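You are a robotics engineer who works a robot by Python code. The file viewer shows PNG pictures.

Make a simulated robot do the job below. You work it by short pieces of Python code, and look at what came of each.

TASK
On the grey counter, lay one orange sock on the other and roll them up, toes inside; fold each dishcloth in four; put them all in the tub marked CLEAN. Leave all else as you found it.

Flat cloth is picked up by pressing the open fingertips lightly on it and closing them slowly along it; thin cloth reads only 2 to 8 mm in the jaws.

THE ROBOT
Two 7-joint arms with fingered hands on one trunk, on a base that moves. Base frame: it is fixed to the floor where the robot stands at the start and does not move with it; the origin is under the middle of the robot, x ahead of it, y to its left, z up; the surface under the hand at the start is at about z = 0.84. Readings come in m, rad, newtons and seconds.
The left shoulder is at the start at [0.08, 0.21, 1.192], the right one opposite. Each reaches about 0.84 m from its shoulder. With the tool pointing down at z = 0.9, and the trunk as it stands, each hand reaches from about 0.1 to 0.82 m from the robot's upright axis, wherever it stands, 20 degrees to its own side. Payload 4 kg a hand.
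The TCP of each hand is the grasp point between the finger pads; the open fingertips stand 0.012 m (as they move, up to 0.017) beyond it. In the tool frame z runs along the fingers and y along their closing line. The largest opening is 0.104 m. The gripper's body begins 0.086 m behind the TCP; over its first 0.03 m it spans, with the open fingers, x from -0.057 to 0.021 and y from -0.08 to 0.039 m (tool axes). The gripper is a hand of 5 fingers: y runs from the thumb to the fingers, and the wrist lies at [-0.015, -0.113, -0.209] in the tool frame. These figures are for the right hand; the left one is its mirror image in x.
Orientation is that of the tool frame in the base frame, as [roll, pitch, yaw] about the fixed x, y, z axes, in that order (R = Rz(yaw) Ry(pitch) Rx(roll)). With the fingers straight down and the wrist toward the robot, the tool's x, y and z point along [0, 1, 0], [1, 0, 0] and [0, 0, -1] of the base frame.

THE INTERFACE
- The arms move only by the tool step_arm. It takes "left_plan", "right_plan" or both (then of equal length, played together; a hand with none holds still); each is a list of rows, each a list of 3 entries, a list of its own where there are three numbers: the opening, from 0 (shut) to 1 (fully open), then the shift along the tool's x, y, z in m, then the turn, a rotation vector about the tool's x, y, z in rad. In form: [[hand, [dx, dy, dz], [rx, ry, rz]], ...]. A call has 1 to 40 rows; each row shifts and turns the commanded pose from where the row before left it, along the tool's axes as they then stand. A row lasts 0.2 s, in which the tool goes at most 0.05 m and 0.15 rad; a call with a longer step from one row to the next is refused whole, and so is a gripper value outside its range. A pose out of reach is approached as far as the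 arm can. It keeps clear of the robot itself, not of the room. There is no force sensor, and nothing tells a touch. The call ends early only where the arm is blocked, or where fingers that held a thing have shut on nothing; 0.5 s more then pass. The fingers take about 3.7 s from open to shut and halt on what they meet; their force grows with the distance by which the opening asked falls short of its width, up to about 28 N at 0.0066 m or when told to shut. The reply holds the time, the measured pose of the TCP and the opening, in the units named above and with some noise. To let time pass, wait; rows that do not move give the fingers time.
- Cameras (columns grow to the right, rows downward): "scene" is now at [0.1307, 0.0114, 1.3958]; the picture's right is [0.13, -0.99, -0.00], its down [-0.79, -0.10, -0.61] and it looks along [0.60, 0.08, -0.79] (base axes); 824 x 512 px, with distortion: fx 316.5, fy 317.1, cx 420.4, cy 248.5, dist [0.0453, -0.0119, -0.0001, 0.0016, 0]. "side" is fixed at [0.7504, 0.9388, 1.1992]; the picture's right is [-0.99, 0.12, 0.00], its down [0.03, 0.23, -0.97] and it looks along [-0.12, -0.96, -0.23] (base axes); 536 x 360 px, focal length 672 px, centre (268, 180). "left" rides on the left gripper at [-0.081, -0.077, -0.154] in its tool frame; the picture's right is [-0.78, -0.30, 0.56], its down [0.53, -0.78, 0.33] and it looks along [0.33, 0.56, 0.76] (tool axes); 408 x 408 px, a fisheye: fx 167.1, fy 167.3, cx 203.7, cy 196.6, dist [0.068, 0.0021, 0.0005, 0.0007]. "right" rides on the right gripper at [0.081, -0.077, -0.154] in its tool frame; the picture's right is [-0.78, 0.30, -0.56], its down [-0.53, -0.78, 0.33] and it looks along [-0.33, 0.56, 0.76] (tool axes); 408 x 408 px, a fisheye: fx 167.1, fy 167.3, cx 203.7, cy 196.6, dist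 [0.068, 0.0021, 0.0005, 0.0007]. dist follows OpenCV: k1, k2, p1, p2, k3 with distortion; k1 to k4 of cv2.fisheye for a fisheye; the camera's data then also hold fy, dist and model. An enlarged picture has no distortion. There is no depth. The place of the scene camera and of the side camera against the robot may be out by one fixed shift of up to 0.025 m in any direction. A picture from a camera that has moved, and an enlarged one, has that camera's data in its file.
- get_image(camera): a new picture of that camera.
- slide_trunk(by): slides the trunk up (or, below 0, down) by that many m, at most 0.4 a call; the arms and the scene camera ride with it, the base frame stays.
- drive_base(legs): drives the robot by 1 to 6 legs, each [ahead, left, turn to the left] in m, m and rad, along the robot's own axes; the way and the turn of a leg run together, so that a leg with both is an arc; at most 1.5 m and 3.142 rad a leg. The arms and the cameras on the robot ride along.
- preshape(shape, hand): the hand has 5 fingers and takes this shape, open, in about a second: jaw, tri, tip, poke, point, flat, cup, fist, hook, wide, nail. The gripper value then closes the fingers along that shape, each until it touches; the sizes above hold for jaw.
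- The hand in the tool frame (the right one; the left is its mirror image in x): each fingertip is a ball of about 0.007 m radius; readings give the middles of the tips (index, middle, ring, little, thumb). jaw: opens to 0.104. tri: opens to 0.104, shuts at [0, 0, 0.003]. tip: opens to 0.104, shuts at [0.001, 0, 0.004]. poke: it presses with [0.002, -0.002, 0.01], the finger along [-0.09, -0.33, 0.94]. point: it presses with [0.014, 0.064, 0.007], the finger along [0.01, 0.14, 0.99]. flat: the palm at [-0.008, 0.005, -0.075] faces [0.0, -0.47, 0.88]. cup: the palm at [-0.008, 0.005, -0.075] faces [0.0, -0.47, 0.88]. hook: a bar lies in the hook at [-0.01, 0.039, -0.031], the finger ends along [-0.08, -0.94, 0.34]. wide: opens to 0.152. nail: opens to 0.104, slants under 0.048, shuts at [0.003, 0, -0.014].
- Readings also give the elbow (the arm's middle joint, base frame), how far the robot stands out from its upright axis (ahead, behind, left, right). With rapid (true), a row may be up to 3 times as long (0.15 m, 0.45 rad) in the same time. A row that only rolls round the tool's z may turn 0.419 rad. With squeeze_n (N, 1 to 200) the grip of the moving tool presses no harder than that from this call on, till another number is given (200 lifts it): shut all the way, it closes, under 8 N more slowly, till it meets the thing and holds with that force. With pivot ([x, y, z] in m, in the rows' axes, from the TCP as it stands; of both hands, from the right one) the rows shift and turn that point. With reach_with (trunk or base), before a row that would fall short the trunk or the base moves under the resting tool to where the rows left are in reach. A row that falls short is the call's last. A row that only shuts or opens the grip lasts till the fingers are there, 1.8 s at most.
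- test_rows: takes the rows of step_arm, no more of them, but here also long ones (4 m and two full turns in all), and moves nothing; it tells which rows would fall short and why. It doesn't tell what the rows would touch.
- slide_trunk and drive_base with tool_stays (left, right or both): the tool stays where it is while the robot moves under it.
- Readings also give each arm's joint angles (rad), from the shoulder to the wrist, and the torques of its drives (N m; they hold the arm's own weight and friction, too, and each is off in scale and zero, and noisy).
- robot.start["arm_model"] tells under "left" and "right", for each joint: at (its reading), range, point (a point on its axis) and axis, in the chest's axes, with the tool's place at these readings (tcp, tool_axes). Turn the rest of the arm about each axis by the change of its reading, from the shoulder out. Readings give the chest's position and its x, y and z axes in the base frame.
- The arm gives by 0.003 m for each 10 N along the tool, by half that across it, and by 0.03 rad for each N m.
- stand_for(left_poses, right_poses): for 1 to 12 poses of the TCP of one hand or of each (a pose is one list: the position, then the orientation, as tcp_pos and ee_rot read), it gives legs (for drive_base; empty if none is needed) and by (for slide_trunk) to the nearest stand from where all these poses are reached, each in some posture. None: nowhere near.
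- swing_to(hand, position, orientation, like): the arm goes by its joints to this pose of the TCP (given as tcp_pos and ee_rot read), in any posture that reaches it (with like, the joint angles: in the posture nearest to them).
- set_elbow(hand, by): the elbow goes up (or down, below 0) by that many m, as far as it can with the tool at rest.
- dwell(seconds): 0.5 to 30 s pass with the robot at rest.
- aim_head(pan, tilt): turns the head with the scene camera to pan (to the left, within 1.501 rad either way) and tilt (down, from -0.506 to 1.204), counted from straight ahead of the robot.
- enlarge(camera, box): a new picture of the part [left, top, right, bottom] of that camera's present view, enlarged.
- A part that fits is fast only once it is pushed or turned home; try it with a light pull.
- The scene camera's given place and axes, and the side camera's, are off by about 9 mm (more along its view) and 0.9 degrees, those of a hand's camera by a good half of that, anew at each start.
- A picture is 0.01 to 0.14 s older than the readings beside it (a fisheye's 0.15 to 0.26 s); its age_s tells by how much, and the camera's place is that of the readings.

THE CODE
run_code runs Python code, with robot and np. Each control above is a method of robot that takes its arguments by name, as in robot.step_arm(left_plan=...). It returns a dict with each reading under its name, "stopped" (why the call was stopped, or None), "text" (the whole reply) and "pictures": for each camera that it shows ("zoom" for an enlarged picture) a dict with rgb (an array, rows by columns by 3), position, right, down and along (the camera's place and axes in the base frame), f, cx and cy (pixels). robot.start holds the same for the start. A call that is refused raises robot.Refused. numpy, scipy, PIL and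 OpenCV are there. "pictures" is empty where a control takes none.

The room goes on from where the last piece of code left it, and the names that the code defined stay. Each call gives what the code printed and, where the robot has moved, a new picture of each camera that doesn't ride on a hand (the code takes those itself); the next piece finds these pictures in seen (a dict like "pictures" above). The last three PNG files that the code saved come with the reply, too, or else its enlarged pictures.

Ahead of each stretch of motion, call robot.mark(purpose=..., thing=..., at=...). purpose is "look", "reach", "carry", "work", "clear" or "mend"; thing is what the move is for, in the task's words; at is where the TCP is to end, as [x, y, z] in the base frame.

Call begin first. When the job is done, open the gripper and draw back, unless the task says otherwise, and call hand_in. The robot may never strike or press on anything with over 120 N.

Request:
begin()

```text
The code runs in /workdir/runs/start0.
time_s: 0.0
left_tcp_pos: [0.4988, 0.1819, 1.0109]
left_ee_rot: [-3.14, -0.002, 1.571]
left_gripper_width: 0.1037
left_shape: jaw
left_fingertips: [[-0.0056, 0.0585, 0.0028], [0.0111, 0.0583, 0.0033], [0.0285, 0.0597, 0.0004], [0.0431, 0.0571, -0.0186], [0.0007, -0.0591, 0.0014]]
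left_joint angles: [-0.853, 1.091, 1.065, 1.948, -0.756, -1.703, -0.681]
left_joint torques: [-0.07, 9.87, -4.01, 1.9, 0.55, 0.62, 0.04]
left_elbow: [0.239, 0.0009, 1.045]
right_tcp_pos: [0.5055, -0.2347, 1.007]
right_ee_rot: [-3.14, 0.0, 1.571]
right_gripper_width: 0.1037
right_shape: jaw
right_fingertips: [[0.0057, 0.0583, 0.0032], [-0.011, 0.06, 0.0038], [-0.0272, 0.0595, 0.0002], [-0.0426, 0.0578, -0.0194], [-0.0003, -0.0598, 0.0023]]
right_joint angles: [0.878, 1.019, -0.988, 1.915, 0.721, -1.707, 0.545]
right_joint torques: [0.59, 10.38, 3.91, 2.75, -0.47, 0.87, -0.03]
right_elbow: [0.227, -0.413, 1.026]
trunk travel left (down, up): [-0.567, 0.273]
robot x, y, heading: [-0.0005, 0.0019, -0.001]
stands out: [0.58, 0.27, 0.3, 0.49]
chest position: [0.0031, -0.0012, 1.192]
chest axes: [[1.0, 0.0, -0.0026], [0.0, 1.0, 0.001], [0.0026, -0.001, 1.0]]
head pan, tilt: [0.131, 0.913]
at 0 s; pictures: scene, side
```

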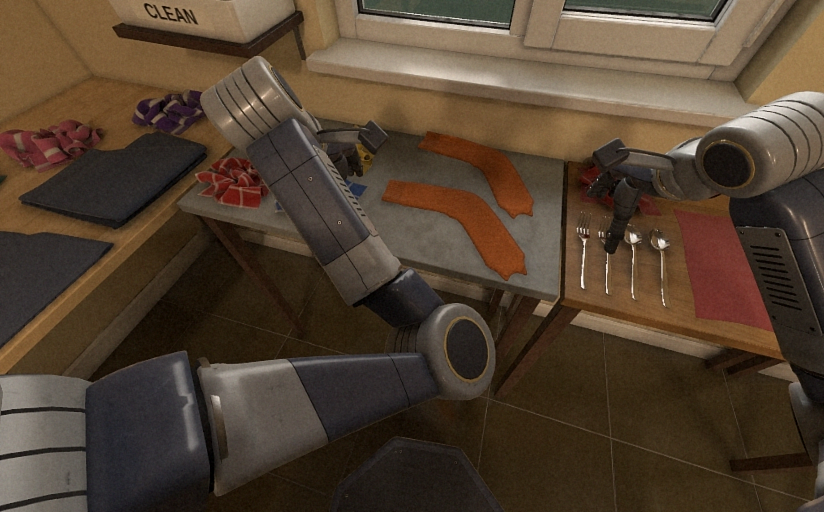

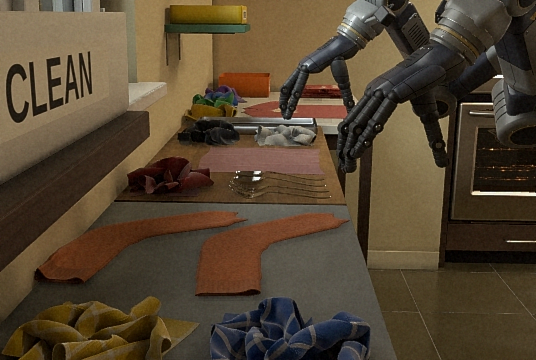

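```python
import pickle, json
print(robot.start.keys())
print(robot.start['arm_model'])
for k,v in robot.start['pictures'].items():
    print(k,{a:b for a,b in v.items() if a!='rgb'})
from PIL import Image
for c in ['left','right']:
    r=robot.get_image(camera=c)
    p=r['pictures'][c]
    print(c,{a:b for a,b in p.items() if a!='rgb'})
    Image.fromarray(p['rgb']).resize((816,816),Image.LANCZOS).save(c+'.png')
r=robot.enlarge(camera='scene',box=[160,90,580,320])
print({a:b for a,b in r['pictures']['zoom'].items() if a!='rgb'})
print(r['pictures']['zoom']['rgb'].shape)
Image.fromarray(r['pictures']['zoom']['rgb']).save('z.png')
```

```text
dict_keys(['stopped', 'text', 'time_s', 'left_tcp_pos', 'left_ee_rot', 'left_gripper_width', 'left_shape', 'left_fingertips', 'left_joint angles', 'left_joint torques', 'left_elbow', 'right_tcp_pos', 'right_ee_rot', 'right_gripper_width', 'right_shape', 'right_fingertips', 'right_joint angles', 'right_joint torques', 'right_elbow', 'trunk travel left (down, up)', 'robot x, y, heading', 'stands out', 'chest position', 'chest axes', 'head pan, tilt', 'pictures', 'arm_model'])
{'left': {'at': [-0.85399, 1.09031, 1.06448, 1.94761, -0.75538, -1.70292, -0.68015], 'range': [[-1.8675, 1.8675], [-1.15192, 2.16421], [-2.56563, 2.56563], [0.03491, 2.56563], [-2.86234, 2.86234], [-2.00713, 2.00713], [-3.00197, 3.00197]], 'point': [[0.0768, 0.2112, 0.0701], [0.0769, 0.2112, 0.0001], [0.1295, 0.1509, -0.0413], [0.236, 0.0023, -0.1466], [0.2704, 0.0717, -0.0864], [0.3794, 0.1989, 0.03], [0.4217, 0.1989, -0.0257]], 'axis': [[-0.0026, 0.001, 1.0], [-0.7539, -0.6569, -0.0013], [-0.5837, 0.669, 0.4601], [-0.102, -0.6226, 0.7758], [-0.5342, -0.6236, -0.5707], [0.501, -0.7773, 0.3805], [-0.6046, 0.0002, 0.7965]], 'slides': [False, False, False, False, False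, False, False], 'tcp': [0.4936, 0.1838, -0.1788], 'tool_axes': [[-0.0001, 1.0, -0.0003], [1.0, 0.0002, 0.0035], [0.0035, -0.0003, -1.0]]}, 'right': {'at': [0.8786, 1.0198, -0.98786, 1.91445, 0.72152, -1.70641, 0.54542], 'range': [[-1.8675, 1.8675], [-1.15192, 2.16421], [-2.56563, 2.56563], [0.03491, 2.56563], [-2.86234, 2.86234], [-2.00713, 2.00713], [-3.00197, 3.00197]], 'point': [[0.0768, -0.2088, 0.0705], [0.0769, -0.2088, 0.0005], [0.126, -0.2679, -0.0464], [0.224, -0.412, -0.1654], [0.2651, -0.3523, -0.0993], [0.3862, -0.2474, 0.027], [0.4285, -0.2475, -0.0288]], 'axis': [[0.0026, -0.001, -1.0], [-0.7698, -0.6383, -0.0014], [0.5451, -0.6564, -0.5215], [-0.1466, -0.6871, 0.7116], [0.5935, 0.5144, 0.619], [0.4127, -0.8548, 0.3146], [0.6044, -0.0014, -0.7967]], 'slides': [False, False, False, False, False, False, False], 'tcp': [0.5004, -0.2327, -0.1819], 'tool_axes': [[0.0007, 1.0, -0.0013], [1.0, -0.0007, 0.0033], [0.0033, -0.0013, -1.0]]}}
scene {'position': array([0.1307, 0.0114, 1.3958]), 'right': array([ 0.1299, -0.9915, -0.0013]), 'down': array([-0.7864, -0.1022, -0.6091]), 'along': array([ 0.6039,  0.0802, -0.7931]), 'f': 316.5, 'cx': 420.4, 'cy': 248.5, 'fy': 317.1, 'dist': array([ 0.0453, -0.0119, -0.0001,  0.0016,  0.    ]), 'model': 'radial', 'age_s': 0.034}
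right {'position': array([ 0.4282, -0.1525,  1.1603]), 'right': array([ 0.2944, -0.7772,  0.5563]), 'down': array([-0.7784, -0.5326, -0.3323]), 'along': array([ 0.5545, -0.3352, -0.7617]), 'f': 167.1, 'cx': 203.7, 'cy': 196.6, 'fy': 167.3, 'dist': array([0.068 , 0.0021, 0.0005, 0.0007]), 'model': 'fisheye', 'age_s': 0.208}
left {'position': array([0.4226, 0.1   , 1.1647]), 'right': array([-0.2977, -0.7747, -0.5578]), 'down': array([-0.7758,  0.5368, -0.3313]), 'along': array([ 0.5562,  0.3342, -0.7609]), 'f': 167.1, 'cx': 203.7, 'cy': 196.6, 'fy': 167.3, 'dist': array([0.068 , 0.0021, 0.0005, 0.0007]), 'model': 'fisheye', 'age_s': 0.18}
side {'position': array([0.7504, 0.9388, 1.1992]), 'right': array([-0.9924,  0.123 ,  0.    ]), 'down': array([ 0.0287,  0.2318, -0.9723]), 'along': array([-0.1196, -0.965 , -0.2336]), 'f': 671.8, 'cx': 268.0, 'cy': 180.0, 'age_s': 0.022}
left {'position': array([0.4226, 0.1   , 1.1647]), 'right': array([-0.2977, -0.7747, -0.5578]), 'down': array([-0.7758,  0.5368, -0.3313]), 'along': array([ 0.5562,  0.3342, -0.7609]), 'f': 167.1, 'cx': 203.7, 'cy': 196.6, 'fy': 167.3, 'dist': array([0.068 , 0.0021, 0.0005, 0.0007]), 'model': 'fisheye', 'age_s': 0.18}
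right {'position': array([ 0.4282, -0.1525,  1.1603]), 'right': array([ 0.2944, -0.7772,  0.5563]), 'down': array([-0.7784, -0.5326, -0.3323]), 'along': array([ 0.5545, -0.3352, -0.7617]), 'f': 167.1, 'cx': 203.7, 'cy': 196.6, 'fy': 167.3, 'dist': array([0.068 , 0.0021, 0.0005, 0.0007]), 'model': 'fisheye', 'age_s': 0.208}
{'position': array([0.1307, 0.0114, 1.3958]), 'right': array([ 0.1299, -0.9915, -0.0013]), 'down': array([-0.7864, -0.1022, -0.6091]), 'along': array([ 0.6039,  0.0802, -0.7931]), 'f': 632.2, 'cx': 509.3, 'cy': 340.7, 'age_s': 0.034}
(511, 824, 3)
at 0 s; pictures: left.png, right.png, z.png
```

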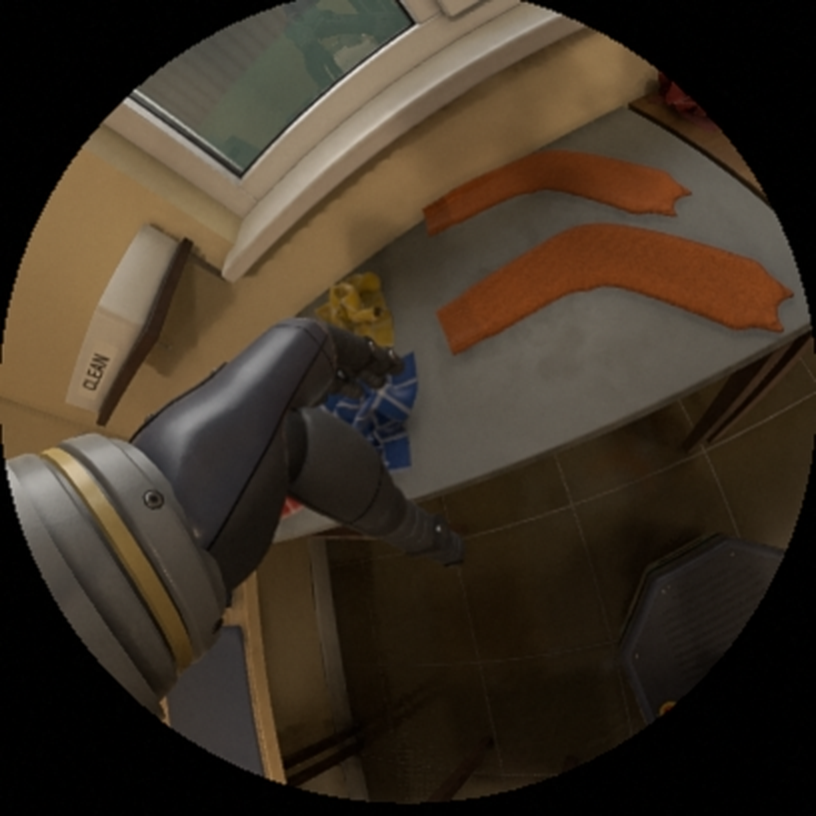

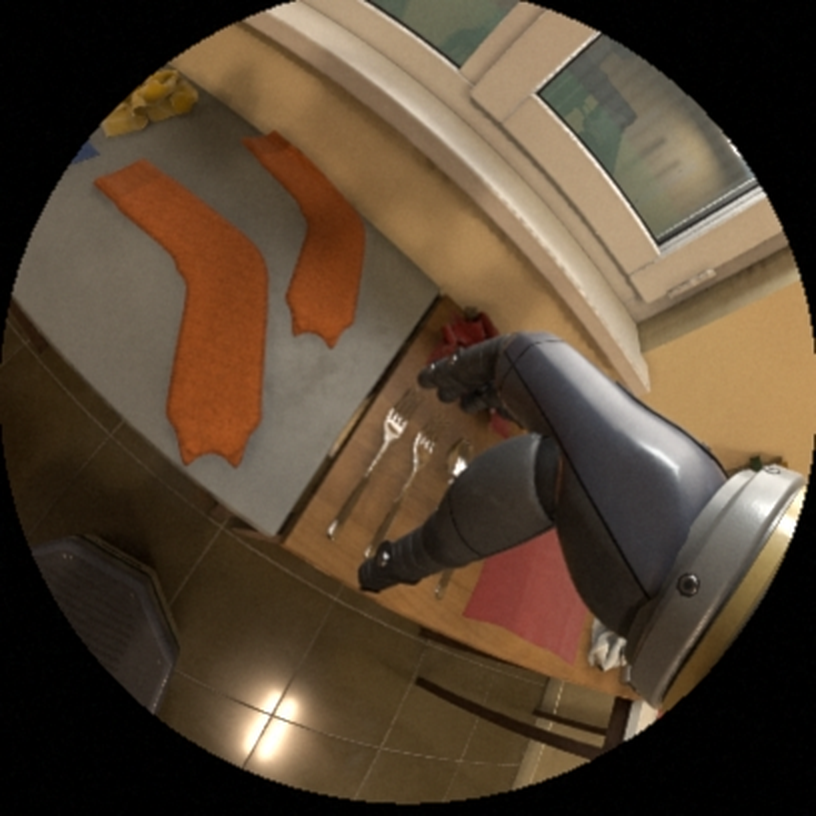

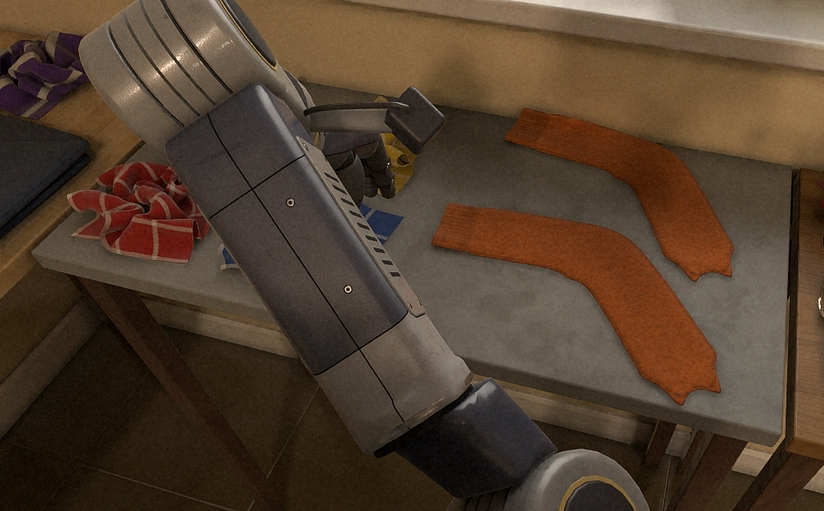

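```python
import cv2
from scipy.spatial.transform import Rotation as Rot
np.set_printoptions(precision=4,suppress=True)
def camR(p): return np.array([p['right'],p['down'],p['along']]).T
def camK(p): return np.array([[p['f'],0,p['cx']],[0,p.get('fy',p['f']),p['cy']],[0,0,1.]])
def rays(p,uv):
    uv=np.array(uv,float).reshape(-1,2)
    K=camK(p)
    m=p.get('model')
    if m=='fisheye':
        x=(uv[:,0]-K[0,2])/K[0,0]; y=(uv[:,1]-K[1,2])/K[1,1]
        td=np.hypot(x,y); k=p['dist']; t=td.copy()
        for _ in range(20):
            t=td/(1+k[0]*t**2+k[1]*t**4+k[2]*t**6+k[3]*t**8)
        s=np.sin(t)/np.maximum(td,1e-9)
        d=np.c_[x*s,y*s,np.cos(t)]
    elif m=='radial':
        n=cv2.undistortPoints(uv.reshape(-1,1,2),K,np.array(p['dist'],float)).reshape(-1,2)
        d=np.c_[n,np.ones(len(n))]
    else:
        d=np.c_[(uv[:,0]-K[0,2])/K[0,0],(uv[:,1]-K[1,2])/K[1,1],np.ones(len(uv))]
    d=d@camR(p).T
    return d/np.linalg.norm(d,axis=1,keepdims=True)
def onz(p,uv,z):
    d=rays(p,uv); o=np.array(p['position'])
    return o+d*((z-o[2])/d[:,2])[:,None]
def proj(p,P):
    P=np.array(P,float).reshape(-1,3)
    c=(P-np.array(p['position']))@camR(p)
    K=camK(p); m=p.get('model')
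    if m=='fisheye':
        r=np.hypot(c[:,0],c[:,1]); t=np.arctan2(r,c[:,2]); k=p['dist']
        td=t*(1+k[0]*t**2+k[1]*t**4+k[2]*t**6+k[3]*t**8)
        x=c[:,0]/np.maximum(r,1e-9)*td; y=c[:,1]/np.maximum(r,1e-9)*td
    else:
        zz=np.where(c[:,2]>1e-3,c[:,2],np.nan)
        x=c[:,0]/zz; y=c[:,1]/zz
        if m=='radial':
            k1,k2,p1,p2,k3=p['dist']; r2=x*x+y*y
            bad=r2>3.2
            f=1+k1*r2+k2*r2**2+k3*r2**3
            x,y=x*f+2*p1*x*y+p2*(r2+2*x*x), y*f+p1*(r2+2*y*y)+2*p2*x*y
            x=np.where(bad,np.nan,x)
    return np.c_[K[0,0]*x+K[0,2],K[1,1]*y+K[1,2]]
def tri(obs):
    A=np.zeros((3,3));b=np.zeros(3);L=[]
    for p,uv in obs:
        d=rays(p,uv)[0];o=np.array(p['position']);M=np.eye(3)-np.outer(d,d);A+=M;b+=M@o;L.append((M,o))
    X=np.linalg.solve(A,b)
    return X,[round(float(np.linalg.norm(M@(X-o))),4) for M,o in L]
def ortho(p,z,xr=(0.40,0.90),yr=(-0.30,0.75),s=1000,grid=True,name=None,gain=1.0):
    # top view: up = +x, left = +y
    W=int((yr[1]-yr[0])*s);H=int((xr[1]-xr[0])*s)
    ys=yr[1]-np.arange(W)/s; xs=xr[1]-np.arange(H)/s
    Y,X=np.meshgrid(ys,xs)
    uv=proj(p,np.c_[X.ravel(),Y.ravel(),np.full(X.size,z)])
    uv=np.nan_to_num(uv,nan=-10).astype(np.float32).reshape(H,W,2)
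    im=cv2.remap(np.ascontiguousarray(p['rgb']),uv[...,0],uv[...,1],cv2.INTER_CUBIC)
    im=np.clip(im.astype(float)*gain,0,255).astype(np.uint8)
    if grid:
        ov=im.copy()
        for x in np.arange(np.ceil(xr[0]*20-1e-6)/20,xr[1]+1e-6,0.05):
            v=int(round((xr[1]-x)*s)); cv2.line(ov,(0,v),(W,v),(0,255,255),1)
        for y in np.arange(np.ceil(yr[0]*20-1e-6)/20,yr[1]+1e-6,0.05):
            u=int(round((yr[1]-y)*s)); cv2.line(ov,(u,0),(u,H),(0,255,255),1)
        im=cv2.addWeighted(ov,0.25,im,0.75,0)
        for x in np.arange(np.ceil(xr[0]*20-1e-6)/20,xr[1]+1e-6,0.05):
            v=int(round((xr[1]-x)*s)); cv2.putText(im,'%.2f'%x,(2,v-2),0,0.4,(255,255,0),1)
        for y in np.arange(np.ceil(yr[0]*20-1e-6)/20,yr[1]+1e-6,0.05):
            u=int(round((yr[1]-y)*s)); cv2.putText(im,'%.2f'%y,(u-15,12),0,0.4,(255,255,0),1)
    if name: Image.fromarray(im).save(name)
    return im
def zoom(cam,box,name=None,gain=1.0):
    p=robot.enlarge(camera=cam,box=[int(b) for b in box])['pictures']['zoom']
    if name: Image.fromarray(np.clip(p['rgb']*float(gain),0,255).astype(np.uint8)).save(name)
    return p
def pic(cam,name=None,sc=2,gain=1.0):
    p=robot.get_image(camera=cam)['pictures'][cam]
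    if name:
        im=Image.fromarray(np.clip(p['rgb']*float(gain),0,255).astype(np.uint8)); im.resize((im.width*sc,im.height*sc),Image.LANCZOS).save(name)
    return p
S0=robot.start['pictures']
zA=zoom('scene',[370,115,580,310],'a.png',1.3)
zB=zoom('side',[0,180,400,360],'b.png',1.3)
ortho(S0['scene'],0.84,name='o.png',gain=1.3)
print(zA['rgb'].shape,zB['rgb'].shape)
```

```text
(511, 824, 3) (360, 536, 3)
at 0 s; pictures: a.png, b.png, o.png
```

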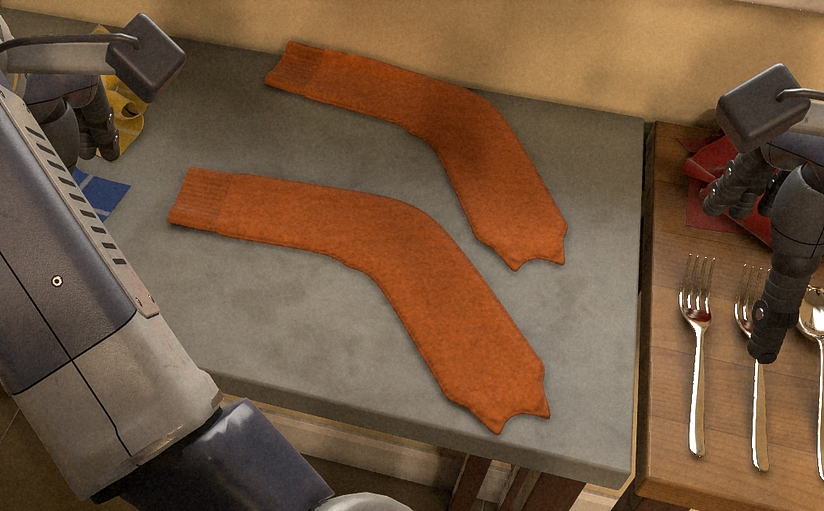

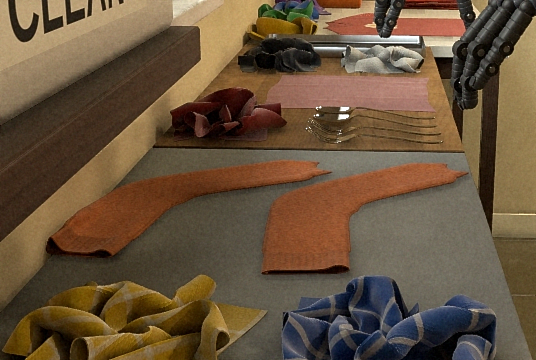

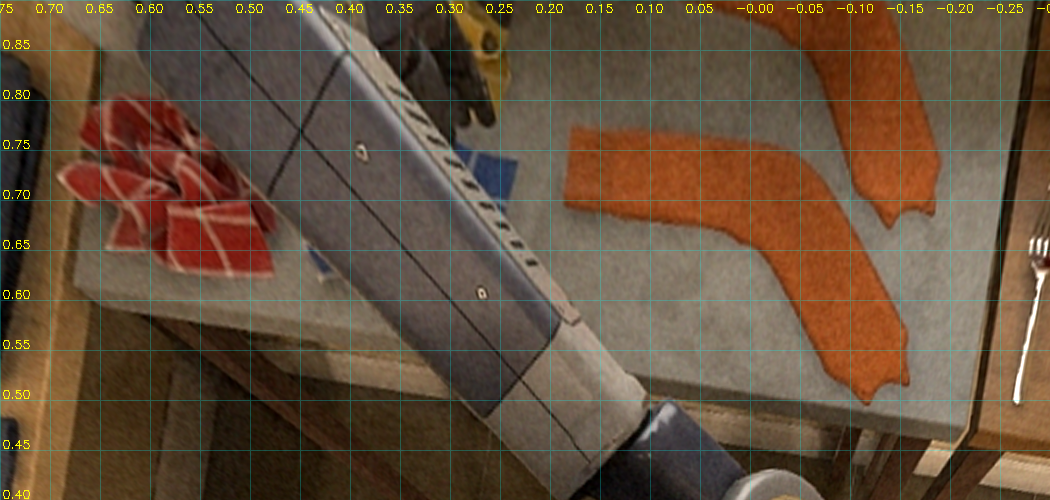

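```python
L0=S0['left'];R0=S0['right']
h=lambda u,v:((u+.5)/2-.5,(v+.5)/2-.5)
pts={
'near cuff front':[(zA,(167,221)),(zB,(349,270)),(L0,h(453,354)),(R0,h(95,184))],
'near cuff back':[(zA,(189,168)),(zB,(262,273)),(L0,h(437,312)),(R0,h(141,160))],
'near toe 1':[(zA,(499,434)),(zB,(468,172)),(L0,h(782,331)),(R0,h(187,466))],
'near toe 2':[(zA,(549,417)),(zB,(447,165)),(L0,h(794,294)),(R0,h(238,467))],
'far toe 1':[(zA,(515,270)),(zB,(331,172)),(L0,h(675,216)),(R0,h(297,339))],
'far toe 2':[(zA,(564,264)),(zB,(319,163)),(L0,h(691,193)),(R0,h(333,348))],
'far cuff front':[(zA,(264,82)),(zB,(114,255)),(L0,h(430,236)),(R0,h(244,142))],
'far cuff back':[(zA,(290,42)),(zB,(48,245)),(L0,h(423,209)),(R0,h(274,130))],
'corner back right':[(zA,(644,118)),(zB,(153,148)),(L0,h(628,105)),(R0,h(439,295))],
'corner front right':[(zA,(630,473)),(zB,(465,153)),(R0,h(277,536))],
}
for k,o in pts.items():
    print(k,*tri(o),'| hands',*tri(o[2:]) if len(o)>3 else '', '| scene+side',*tri(o[:2]))
a=ortho(S0['scene'],0.84,xr=(0.4,1.1),gain=1.3,s=800)
b=ortho(L0,0.84,xr=(0.4,1.1),gain=1.3,s=800)
c=ortho(R0,0.84,xr=(0.4,1.1),gain=1.3,s=800)
Image.fromarray(a).save('a.png');Image.fromarray(b).save('b.png');Image.fromarray(c).save('c.png')
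```

```text
near cuff front [0.6561 0.1668 0.8638] [0.0126, 0.009, 0.0052, 0.0146] | hands [0.6468 0.1615 0.8617] [0.0056, 0.0056] | scene+side [0.6639 0.175  0.8712] [0.0015, 0.0015]
near cuff back [0.7322 0.1628 0.8607] [0.0122, 0.0138, 0.0089, 0.0175] | hands [0.7107 0.1531 0.8666] [0.0056, 0.0056] | scene+side [0.7421 0.1696 0.8689] [0.003, 0.003]
near toe 1 [ 0.4724 -0.118   0.8663] [0.0066, 0.0098, 0.0048, 0.0135] | hands [ 0.4677 -0.1221  0.8522] [0.006, 0.006] | scene+side [ 0.4795 -0.1144  0.8692] [0.0039, 0.0039]
near toe 2 [ 0.4919 -0.1558  0.866 ] [0.007, 0.0087, 0.0037, 0.0119] | hands [ 0.4877 -0.1608  0.8543] [0.0046, 0.0046] | scene+side [ 0.4989 -0.1518  0.8686] [0.0029, 0.0029]
far toe 1 [ 0.6416 -0.1398  0.8613] [0.0097, 0.0136, 0.0049, 0.0161] | hands [ 0.6387 -0.1442  0.8478] [0.0056, 0.0056] | scene+side [ 0.6497 -0.1341  0.8687] [0.0045, 0.0045]
far toe 2 [ 0.6545 -0.18    0.8626] [0.0075, 0.0124, 0.0051, 0.0132] | hands [ 0.6507 -0.1831  0.8526] [0.0041, 0.0041] | scene+side [ 0.6617 -0.1762  0.8689] [0.0041, 0.0041]
far cuff front [0.8769 0.1096 0.8612] [0.0123, 0.0121, 0.0081, 0.0148] | hands [0.8635 0.1049 0.8574] [0.004, 0.004] | scene+side [0.8814 0.1166 0.8724] [0.0022, 0.0022]
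far cuff back [0.94   0.0937 0.8696] [0.0106, 0.0116, 0.0096, 0.016] | hands [0.9087 0.0869 0.8758] [0.0042, 0.0042] | scene+side [0.9461 0.0971 0.8788] [0.0012, 0.0012]
corner back right [ 0.873  -0.2828  0.8562] [0.0133, 0.0186, 0.0097, 0.0212] | hands [ 0.8498 -0.2787  0.8557] [0.007, 0.007] | scene+side [ 0.8813 -0.274   0.8683] [0.0053, 0.0053]
corner front right [ 0.4545 -0.2117  0.867 ] [0.0068, 0.0083, 0.0108] | hands | scene+side [ 0.4605 -0.2074  0.8669] [0.0044, 0.0044]
at 0 s; pictures: a.png, b.png, c.png
```

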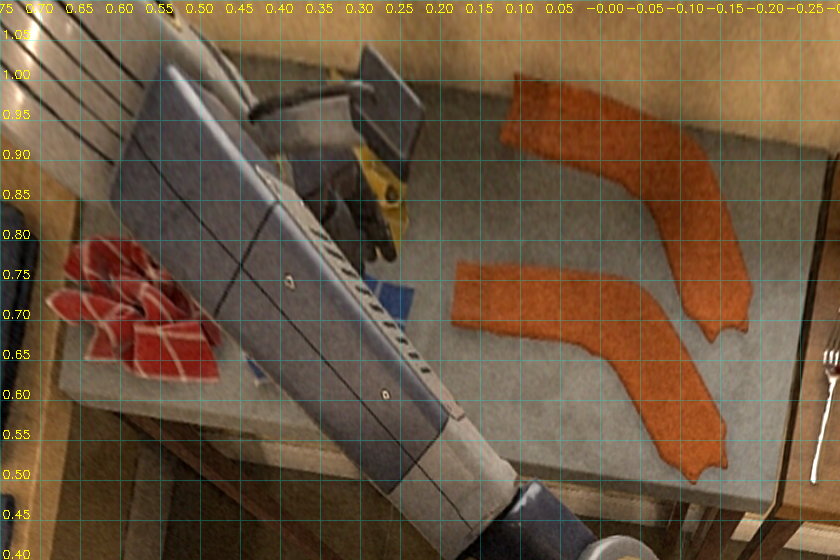

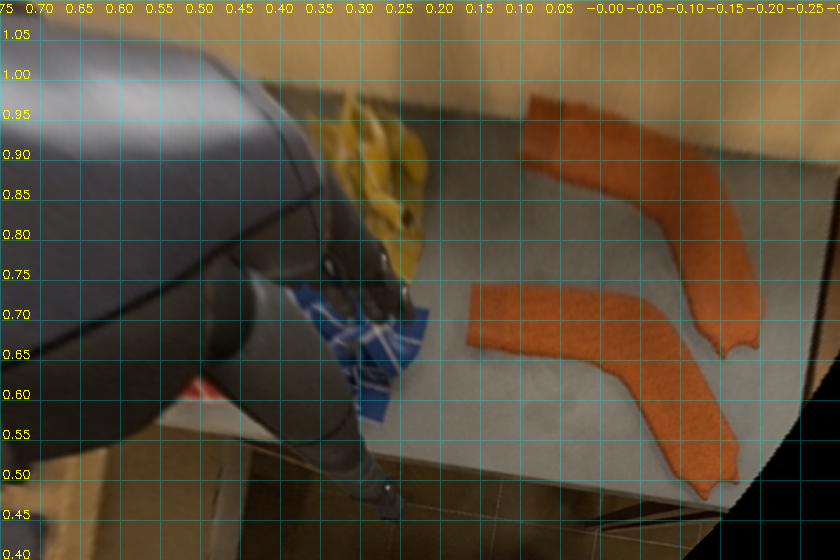

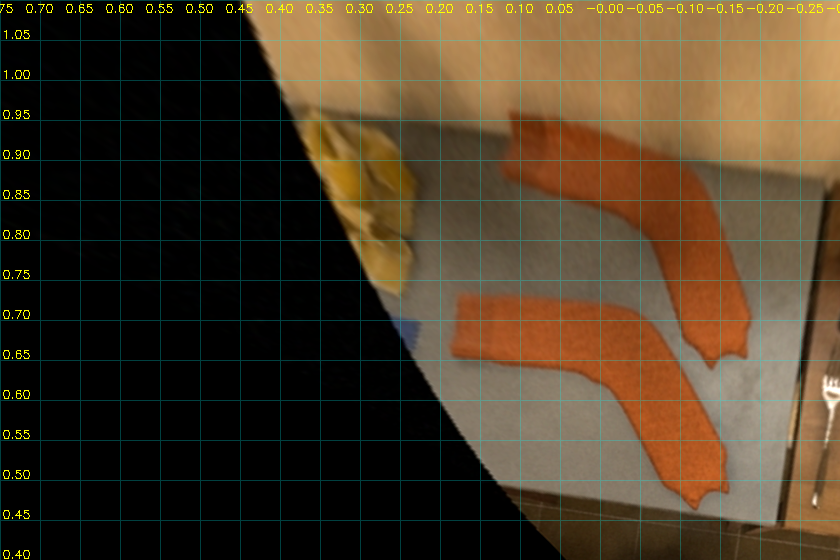

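```python
zC=zoom('scene',[80,0,400,160],'a.png',1.3)
zD=zoom('side',[0,0,300,200],'b.png',1.3)
zE=zoom('left',[10,40,210,240],'c.png',1.3)
```

```text
at 0 s; pictures: a.png, b.png, c.png
```

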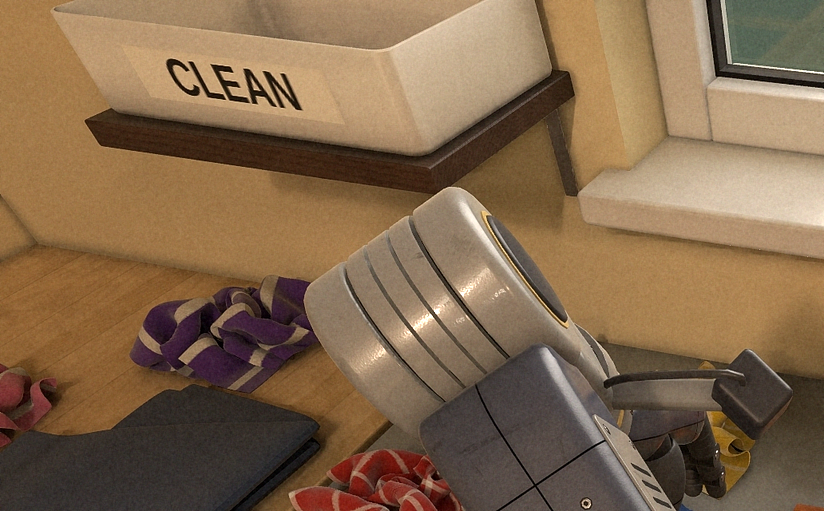

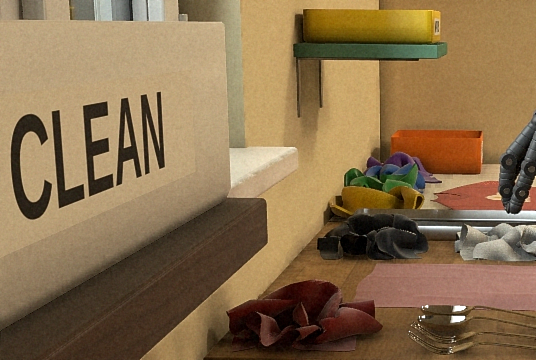

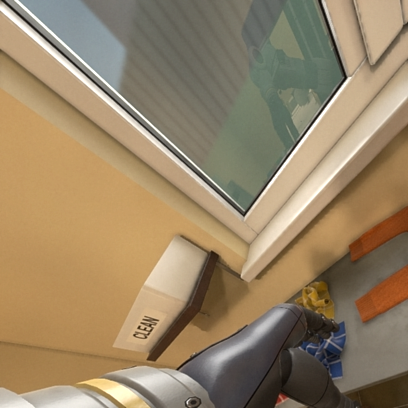

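```python
print('shelf front right top',*tri([(zC,(432,168)),(zD,(266,198))]))
print('shelf front right bottom',*tri([(zC,(436,194)),(zD,(267,246))]))
print('tub rim front right',*tri([(zC,(388,48)),(zD,(222,22))]))
print('CLEAN N bottom right',*tri([(zC,(301,110)),(zD,(164,167))]))
print('CLEAN N top right',*tri([(zC,(283,74)),(zD,(159,92))]))
print('sill left top',*tri([(zC,(579,193)),(L0,h(222,272))]))
for z in [1.09,1.10,1.11]: print(z,onz(zC,[(432,168),(85,120),(571,72)],z))
for z in [1.2,1.22]: print(z,onz(zC,[(388,48),(53,10),(480,8)],z))
print(onz(S0['scene'],[(305,58),(750,115),(340,38)],1.04))
print(onz(S0['scene'],[(400,437),(463,446),(358,466),(490,480)],0.3))
print(onz(S0['scene'],[(178,204),(560,300),(565,162),(207,215),(0,380),(93,75)],0.86))
```

```text
shelf front right top [0.7769 0.4345 1.1323] [0.0004, 0.0004]
shelf front right bottom [0.7772 0.4397 1.1133] [0.0, 0.0]
tub rim front right [0.7908 0.4421 1.203 ] [0.0006, 0.0006]
CLEAN N bottom right [0.8034 0.5406 1.157 ] [0.0002, 0.0002]
CLEAN N top right [0.8033 0.5413 1.1804] [0.0007, 0.0007]
sill left top [1.0478 0.4537 1.0046] [0.0003, 0.0003]
1.09 [[0.8793 0.5017 1.09  ]
 [0.9415 0.8792 1.09  ]
 [1.1262 0.4656 1.09  ]]
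1.1 [[0.8548 0.4857 1.1   ]
 [0.915  0.8508 1.1   ]
 [1.0937 0.4507 1.1   ]]
1.11 [[0.8304 0.4696 1.11  ]
 [0.8885 0.8224 1.11  ]
 [1.0611 0.4359 1.11  ]]
1.2 [[0.7988 0.4474 1.2   ]
 [0.8502 0.7467 1.2   ]
 [0.8962 0.4218 1.2   ]]
1.22 [[0.7305 0.4029 1.22  ]
 [0.7767 0.6716 1.22  ]
 [0.818  0.3799 1.22  ]]
[[ 0.9696  0.4192  1.04  ]
 [ 0.8139 -0.5533  1.04  ]
 [ 1.1049  0.3663  1.04  ]]
[[ 0.2589  0.0913  0.3   ]
 [ 0.2613 -0.0949  0.3   ]
 [ 0.1754  0.1973  0.3   ]
 [ 0.1931 -0.1717  0.3   ]]
[[ 0.5954  0.6465  0.86  ]
 [ 0.4517 -0.2101  0.86  ]
 [ 0.8745 -0.277   0.86  ]
 [ 0.5712  0.5624  0.86  ]
 [ 0.1946  0.6897  0.86  ]
 [ 1.1445  1.2959  0.86  ]]
at 0 s; pictures: none, as the robot has not moved
```

```python
from scipy.optimize import least_squares
from scipy.spatial.transform import Slerp
AM=robot.start['arm_model']
ST=dict(robot.start)
def upd(r):
    global ST
    for k,v in r.items():
        if k not in('pictures',): ST[k]=v
    return r
def fk_chest(hand,q):
    m=AM[hand]; R=np.eye(3); t=np.zeros(3); pts=[]
    for i in range(7):
        a=np.array(m['axis'][i],float); a/=np.linalg.norm(a); p=np.array(m['point'][i])
        pts.append(R@p+t)
        Ri=cv2.Rodrigues(a*(q[i]-m['at'][i]))[0]
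        t=R@(p-Ri@p)+t; R=R@Ri
    return R@np.array(m['tcp'])+t, R@np.array(m['tool_axes']).T, np.array(pts)
def chest(st=None):
    st=st or ST
    return np.array(st['chest position']),np.array(st['chest axes']).T
def fk(hand,q,ch=None):
    c,C=ch or chest(); p,R,pts=fk_chest(hand,q)
    return C@p+c,C@R,pts@C.T+c
def ik(hand,p,R,q0,ch=None,w=0.003):
    rg=np.array(AM[hand]['range']); q0=np.clip(np.array(q0,float),rg[:,0]+.02,rg[:,1]-.02)
    def f(q):
        pp,RR,_=fk(hand,q,ch)
        return np.r_[pp-p,0.3*Rot.from_matrix(RR@R.T).as_rotvec(),w*(q-q0)]
    s=least_squares(f,q0,bounds=(rg[:,0]+.01,rg[:,1]-.01))
    return s.x,float(np.linalg.norm(s.fun[:6]))
def pose(hand,st=None):
    st=st or ST
    return np.array(st[hand+'_tcp_pos'],float),Rot.from_euler('xyz',st[hand+'_ee_rot']).as_matrix()
for hnd in['left','right']:
    p,R,pts=fk(hnd,ST[hnd+'_joint angles']); print(p,pose(hnd)[0],pts[3])
p,R,pts=fk('left',ST['right_joint angles']);print(p,R,pts)
q,e=ik('left',*pose('left'),ST['right_joint angles']);print(q,e,fk('left',q)[2])
# counter edge direction
e=onz(S0['scene'],[(178,204),(560,300)],0.865); d=e[0]-e[1]; print(np.degrees(np.arctan2(d[0],d[1])))
e=onz(L0,[h(275,544),h(805,326)],0.85); d=e[0]-e[1]; print(e,np.degrees(np.arctan2(d[0],d[1])))
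e=onz(R0,[h(12,297),h(277,536),h(439,295)],0.85); d=e[0]-e[1]; print(e,np.degrees(np.arctan2(d[0],d[1])))
import inspect
for n in ['step_arm','test_rows','swing_to','drive_base','mark','stand_for','preshape','slide_trunk']:
    try: print(n,inspect.signature(getattr(robot,n)),getattr(robot,n).__doc__)
    except Exception as ex: print(n,ex)
```

```text
[0.4961 0.1833 1.0122] [0.4988 0.1819 1.0109] [0.239  0.0013 1.045 ]
[ 0.5028 -0.2334  1.0084] [ 0.5055 -0.2347  1.007 ] [ 0.2267 -0.4128  1.0254]
[0.5028 0.2332 1.0084] [[ 0.0002  1.      0.0002]
 [ 1.     -0.0001  0.0006]
 [ 0.0006  0.0002 -1.    ]] [[0.0801 0.2099 1.2621]
 [0.08   0.2098 1.1921]
 [0.1291 0.2689 1.1449]
 [0.2268 0.4127 1.0255]
 [0.2679 0.3531 1.0916]
 [0.3893 0.2482 1.2176]
 [0.4314 0.2482 1.1618]]
[ 0.7351  1.0447 -1.0141  1.936   0.6693 -1.7655  0.6946] 1.298074413373557e-05 [[0.0801 0.2099 1.2621]
 [0.08   0.2098 1.1921]
 [0.1378 0.2621 1.1469]
 [0.2572 0.393  1.0323]
 [0.2864 0.3249 1.0967]
 [0.3857 0.1966 1.2203]
 [0.4277 0.1967 1.1644]]
9.524005726929449
[[ 0.5621  0.5359  0.85  ]
 [ 0.464  -0.1469  0.85  ]] 8.180823728316758
[[ 0.491   0.1152  0.85  ]
 [ 0.4455 -0.2195  0.85  ]
 [ 0.8458 -0.2792  0.85  ]] 7.745077544310907
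step_arm (**given) None
test_rows (**given) None
swing_to (**given) None
drive_base (**given) None
mark (**given) None
stand_for (**given) None
preshape (**given) None
slide_trunk (**given) None
at 0 s; pictures: none, as the robot has not moved
```

```python
TH=-0.145
WB=Rot.from_euler('z',TH).as_matrix()   # W -> base
def B(p): return WB@np.array(p,float)
def W(p): return np.array(p,float)@WB
def Wp(p):
    q=dict(p)
    for k in['position','right','down','along']: q[k]=W(p[k])
    return q
def wpose(hand,st=None):
    p,R=pose(hand,st); return W(p),WB.T@R
def wchest(st=None):
    c,C=chest(st); return W(c),WB.T@C
R_DOWN=np.array([[0,1,0],[1,0,0],[0,0,-1.]]).T
def ori(yaw=0,pitch=0,roll=0):
    # yaw: heading of thumb->fingers line (deg, left +). pitch + : hand top leans toward finger side (tips point back). roll + : hand top leans to the right
    return Rot.from_euler('ZYX',[yaw,pitch,roll],degrees=True).as_matrix()@R_DOWN
def unori(R): return Rot.from_matrix(R@R_DOWN.T).as_euler('ZYX',degrees=True)
print(ori(0,30)[:,2],ori(0,0,30)[:,2])
qn=[0.878,1.019,-0.988,1.915,0.721,-1.707,0.545]
for bu,dz in[(0.15,0),(0.15,0.08),(0.19,0.08),(0.19,0.15)]:
    ch=(np.array([bu,0.1,1.192+dz]),np.eye(3))
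    print('--',bu,dz)
    for hnd,p,R in[('left',[0.845,0.2,0.86],ori(-80)),('left',[0.845,0.2,0.86],ori(0,-15)),('right',[0.69,-0.05,0.86],ori(35)),('right',[0.51,-0.06,0.86],ori(37,-40)),('right',[0.55,-0.03,0.88],ori(37,70)),('right',[0.67,0.15,0.88],ori(90,60)),('left',[0.45,0.25,0.88],ori(0)),('left',[0.8,0.7,1.16],ori(0))]:
        q,e=ik(hnd,np.array(p),R,qn,ch); print(hnd,p,q.round(2),round(e,4),fk(hnd,q,ch)[2][3].round(2))
```

```text
[-0.5    0.    -0.866] [ 0.     0.5   -0.866]
-- 0.15 0
left [0.845, 0.2, 0.86] [ 0.02  1.35 -0.54  0.04  1.19 -1.27 -1.54] 0.0208 [0.52 0.33 1.11]
left [0.845, 0.2, 0.86] [ 0.32  0.94 -1.14  1.1   0.2  -0.91  0.84] 0.0001 [0.45 0.4  1.01]
right [0.69, -0.05, 0.86] [ 0.8   0.79 -1.18  1.56  0.84 -1.19 -0.13] 0.0001 [ 0.36 -0.27  0.98]
right [0.51, -0.06, 0.86] [ 1.08 -0.48 -0.23  2.01  1.24 -1.51 -1.58] 0.0002 [0.15 0.03 0.93]
right [0.55, -0.03, 0.88] [ 0.19  1.23 -1.53  1.02  1.38 -2.    0.22] 0.0001 [ 0.5  -0.18  1.09]
right [0.67, 0.15, 0.88] [-0.68  1.38 -1.02  0.04  0.72 -1.66 -0.84] 0.0066 [0.47 0.06 1.13]
left [0.45, 0.25, 0.88] [ 1.29  0.93 -2.23  2.48  0.08 -1.57  1.28] 0.0002 [0.28 0.55 1.02]
left [0.8, 0.7, 1.16] [ 0.73  1.83 -0.64  0.04  1.06 -1.3  -0.69] 0.0298 [0.44 0.52 1.25]
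-- 0.15 0.08
left [0.845, 0.2, 0.86] [ 0.01  1.22 -0.53  0.04  1.21 -1.14 -1.63] 0.0375 [0.5  0.32 1.15]
left [0.845, 0.2, 0.86] [ 0.26  0.85 -1.15  0.9   0.07 -0.71  0.93] 0.0001 [0.44 0.38 1.07]
right [0.69, -0.05, 0.86] [ 0.83  0.68 -1.28  1.41  0.79 -1.   -0.24] 0.0001 [ 0.34 -0.26  1.04]
right [0.51, -0.06, 0.86] [ 1.11 -0.45 -0.22  1.73  1.26 -1.47 -1.83] 0.0002 [0.16 0.02 1.01]
right [0.55, -0.03, 0.88] [ 0.09  0.95 -1.19  0.84  0.9  -1.99  0.05] 0.0001 [ 0.47 -0.15  1.09]
right [0.67, 0.15, 0.88] [-0.68  1.25 -1.03  0.04  0.72 -1.5  -0.81] 0.0217 [0.46 0.05 1.17]
left [0.45, 0.25, 0.88] [ 1.33  0.94 -2.51  2.27 -0.14 -1.33  1.45] 0.0002 [0.28 0.56 1.11]
left [0.8, 0.7, 1.16] [ 0.73  1.71 -0.64  0.04  1.07 -1.22 -0.74] 0.0162 [0.44 0.52 1.3 ]
-- 0.19 0.08
left [0.845, 0.2, 0.86] [ 0.02  1.21 -0.53  0.04  1.21 -1.19 -1.63] 0.0072 [0.54 0.33 1.15]
left [0.845, 0.2, 0.86] [ 0.38  0.75 -1.2   1.12 -0.01 -0.8   0.95] 0.0001 [0.45 0.4  1.05]
right [0.69, -0.05, 0.86] [ 1.01  0.62 -1.43  1.57  0.74 -1.02 -0.19] 0.0001 [ 0.34 -0.27  1.03]
right [0.51, -0.06, 0.86] [ 1.12 -0.54 -0.09  1.78  1.27 -1.59 -1.91] 0.0002 [0.19 0.04 1.02]
right [0.55, -0.03, 0.88] [ 0.21  0.92 -1.35  1.06  1.01 -2.    0.2 ] 0.0001 [ 0.49 -0.18  1.09]
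right [0.67, 0.15, 0.88] [-0.69  1.22 -1.05  0.11  0.74 -1.57 -0.74] 0.001 [0.49 0.06 1.16]
left [0.45, 0.25, 0.88] [ 0.99  1.09 -2.56  2.32 -0.08 -1.49  1.82] 0.0169 [0.41 0.55 1.15]
left [0.8, 0.7, 1.16] [ 0.84  1.63 -0.64  0.26  1.07 -1.33 -0.68] 0.0005 [0.46 0.54 1.27]
-- 0.19 0.15
left [0.845, 0.2, 0.86] [ 0.01  1.1  -0.51  0.04  1.22 -1.06 -1.71] 0.0291 [0.53 0.32 1.19]
left [0.845, 0.2, 0.86] [ 0.28  0.7  -1.18  0.88 -0.15 -0.61  1.09] 0.0002 [0.44 0.38 1.11]
right [0.69, -0.05, 0.86] [ 1.02  0.56 -1.51  1.39  0.74 -0.82 -0.28] 0.0001 [ 0.33 -0.25  1.09]
right [0.51, -0.06, 0.86] [ 1.16 -0.45 -0.1   1.49  1.26 -1.55 -2.11] 0.0002 [0.21 0.03 1.08]
right [0.55, -0.03, 0.88] [ 0.11  0.81 -1.25  0.85  0.85 -1.85  0.08] 0.0001 [ 0.48 -0.15  1.13]
right [0.67, 0.15, 0.88] [-0.72  1.13 -1.02  0.04  0.72 -1.4  -0.73] 0.0194 [0.48 0.05 1.21]
left [0.45, 0.25, 0.88] [ 0.98  0.96 -2.56  2.08 -0.09 -1.38  1.78] 0.0381 [0.4  0.53 1.18]
left [0.8, 0.7, 1.16] [ 0.88  1.47 -0.66  0.37  1.06 -1.25 -0.68] 0.0004 [0.45 0.55 1.3 ]
at 0 s; pictures: none, as the robot has not moved
```

```python
def show():
    for hnd in['left','right']:
        p,R=wpose(hnd); print(hnd,p.round(4),unori(R).round(1),'w',ST[hnd+'_gripper_width'],'q',np.round(ST[hnd+'_joint angles'],2),'elb',W(ST[hnd+'_elbow']).round(2))
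    b=ST['robot x, y, heading']; print('base',W([b[0],b[1],0])[:2].round(3),round(b[2]-TH,3),'chest z',ST['chest position'][2],'t',ST['time_s'],'stopped',ST['stopped'])
def mark(purpose,thing,at): robot.mark(purpose=purpose,thing=thing,at=[round(float(x),3) for x in B(at)])
def drive_to(u,v,hd=0,**k):
    x,y,a=ST['robot x, y, heading']; t=B([u,v,0]); da=TH+hd-a
    d=Rot.from_euler('z',-(a+da/2)).apply([t[0]-x,t[1]-y,0])
    if abs(da)>1e-3: d*= (da/2)/np.sin(da/2)
    return upd(robot.drive_base(legs=[[float(d[0]),float(d[1]),float(da)]],**k))
mark('reach','orange sock',[0.69,0.28,1.09])
r=upd(robot.slide_trunk(by=0.08))
r=drive_to(0.19,0.10)
print(r['text']); show()
```

```text
time_s: 4.0
left_tcp_pos: [0.7234, 0.178, 1.0908]
left_ee_rot: [-3.138, -0.002, 1.426]
left_gripper_width: 0.1037
left_shape: jaw
left_fingertips: [[-0.0056, 0.0585, 0.0028], [0.0111, 0.0583, 0.0033], [0.0285, 0.0597, 0.0004], [0.0431, 0.0571, -0.0186], [0.0007, -0.0591, 0.0014]]
left_joint angles: [-0.853, 1.091, 1.061, 1.95, -0.759, -1.707, -0.679]
left_joint torques: [-0.41, 10.11, -4.17, 2.08, 0.53, 0.54, 0.01]
left_elbow: [0.44, 0.037, 1.124]
right_tcp_pos: [0.6703, -0.235, 1.087]
right_ee_rot: [-3.138, -0.002, 1.424]
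right_gripper_width: 0.1037
right_shape: jaw
right_fingertips: [[0.0057, 0.0583, 0.0032], [-0.011, 0.06, 0.0038], [-0.0272, 0.0595, 0.0002], [-0.0426, 0.0578, -0.0194], [-0.0003, -0.0598, 0.0023]]
right_joint angles: [0.878, 1.023, -0.986, 1.913, 0.726, -1.709, 0.546]
right_joint torques: [0.81, 9.94, 4.18, 2.89, -0.38, 0.82, -0.01]
right_elbow: [0.369, -0.371, 1.106]
trunk travel left (down, up): [-0.646, 0.194]
robot x, y, heading: [0.2054, 0.0748, -0.143]
stands out: [0.58, 0.27, 0.3, 0.49]
chest position: [0.207, 0.0688, 1.2712]
chest axes: [[0.9894, -0.145, -0.0028], [0.145, 0.9894, 0.0008], [0.0027, -0.0012, 1.0]]
head pan, tilt: [0.131, 0.913]
left [0.6901 0.2807 1.0908] [0.  0.2 0.1] w 0.1037 q [-0.85  1.09  1.06  1.95 -0.76 -1.71 -0.68] elb [0.43 0.1  1.12]
right [ 0.6972 -0.1357  1.087 ] [-0.1  0.2  0.1] w 0.1037 q [ 0.88  1.02 -0.99  1.91  0.73 -1.71  0.55] elb [ 0.42 -0.31  1.11]
base [0.192 0.104] 0.002 chest z 1.2712 t 4.0 stopped None
at 4 s; pictures: scene, side
```

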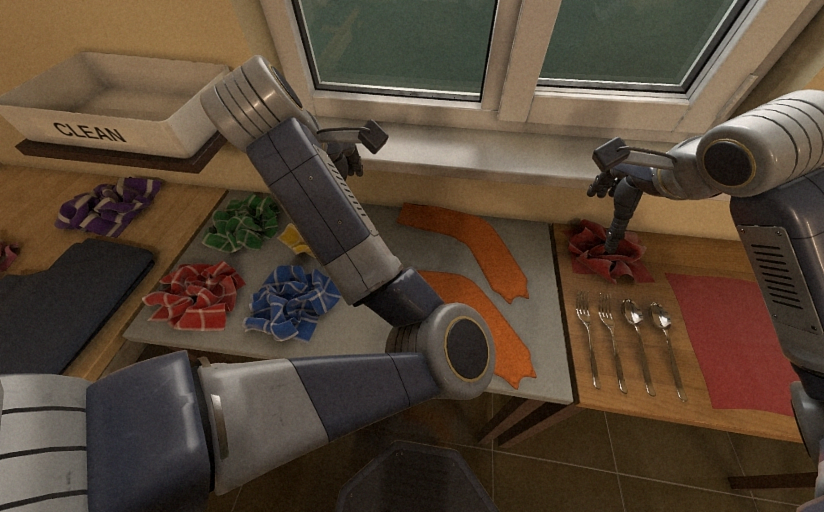

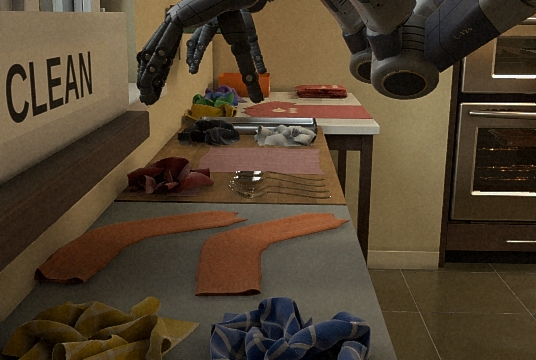

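```python
ST1=dict(ST)
L1=pic('left','a.png',2,1.2);R1=pic('right','b.png',2,1.2)
z1=zoom('scene',[380,190,600,410],'c.png',1.3)
S1=seen['scene']
```

```text
at 4 s; pictures: a.png, b.png, c.png
```

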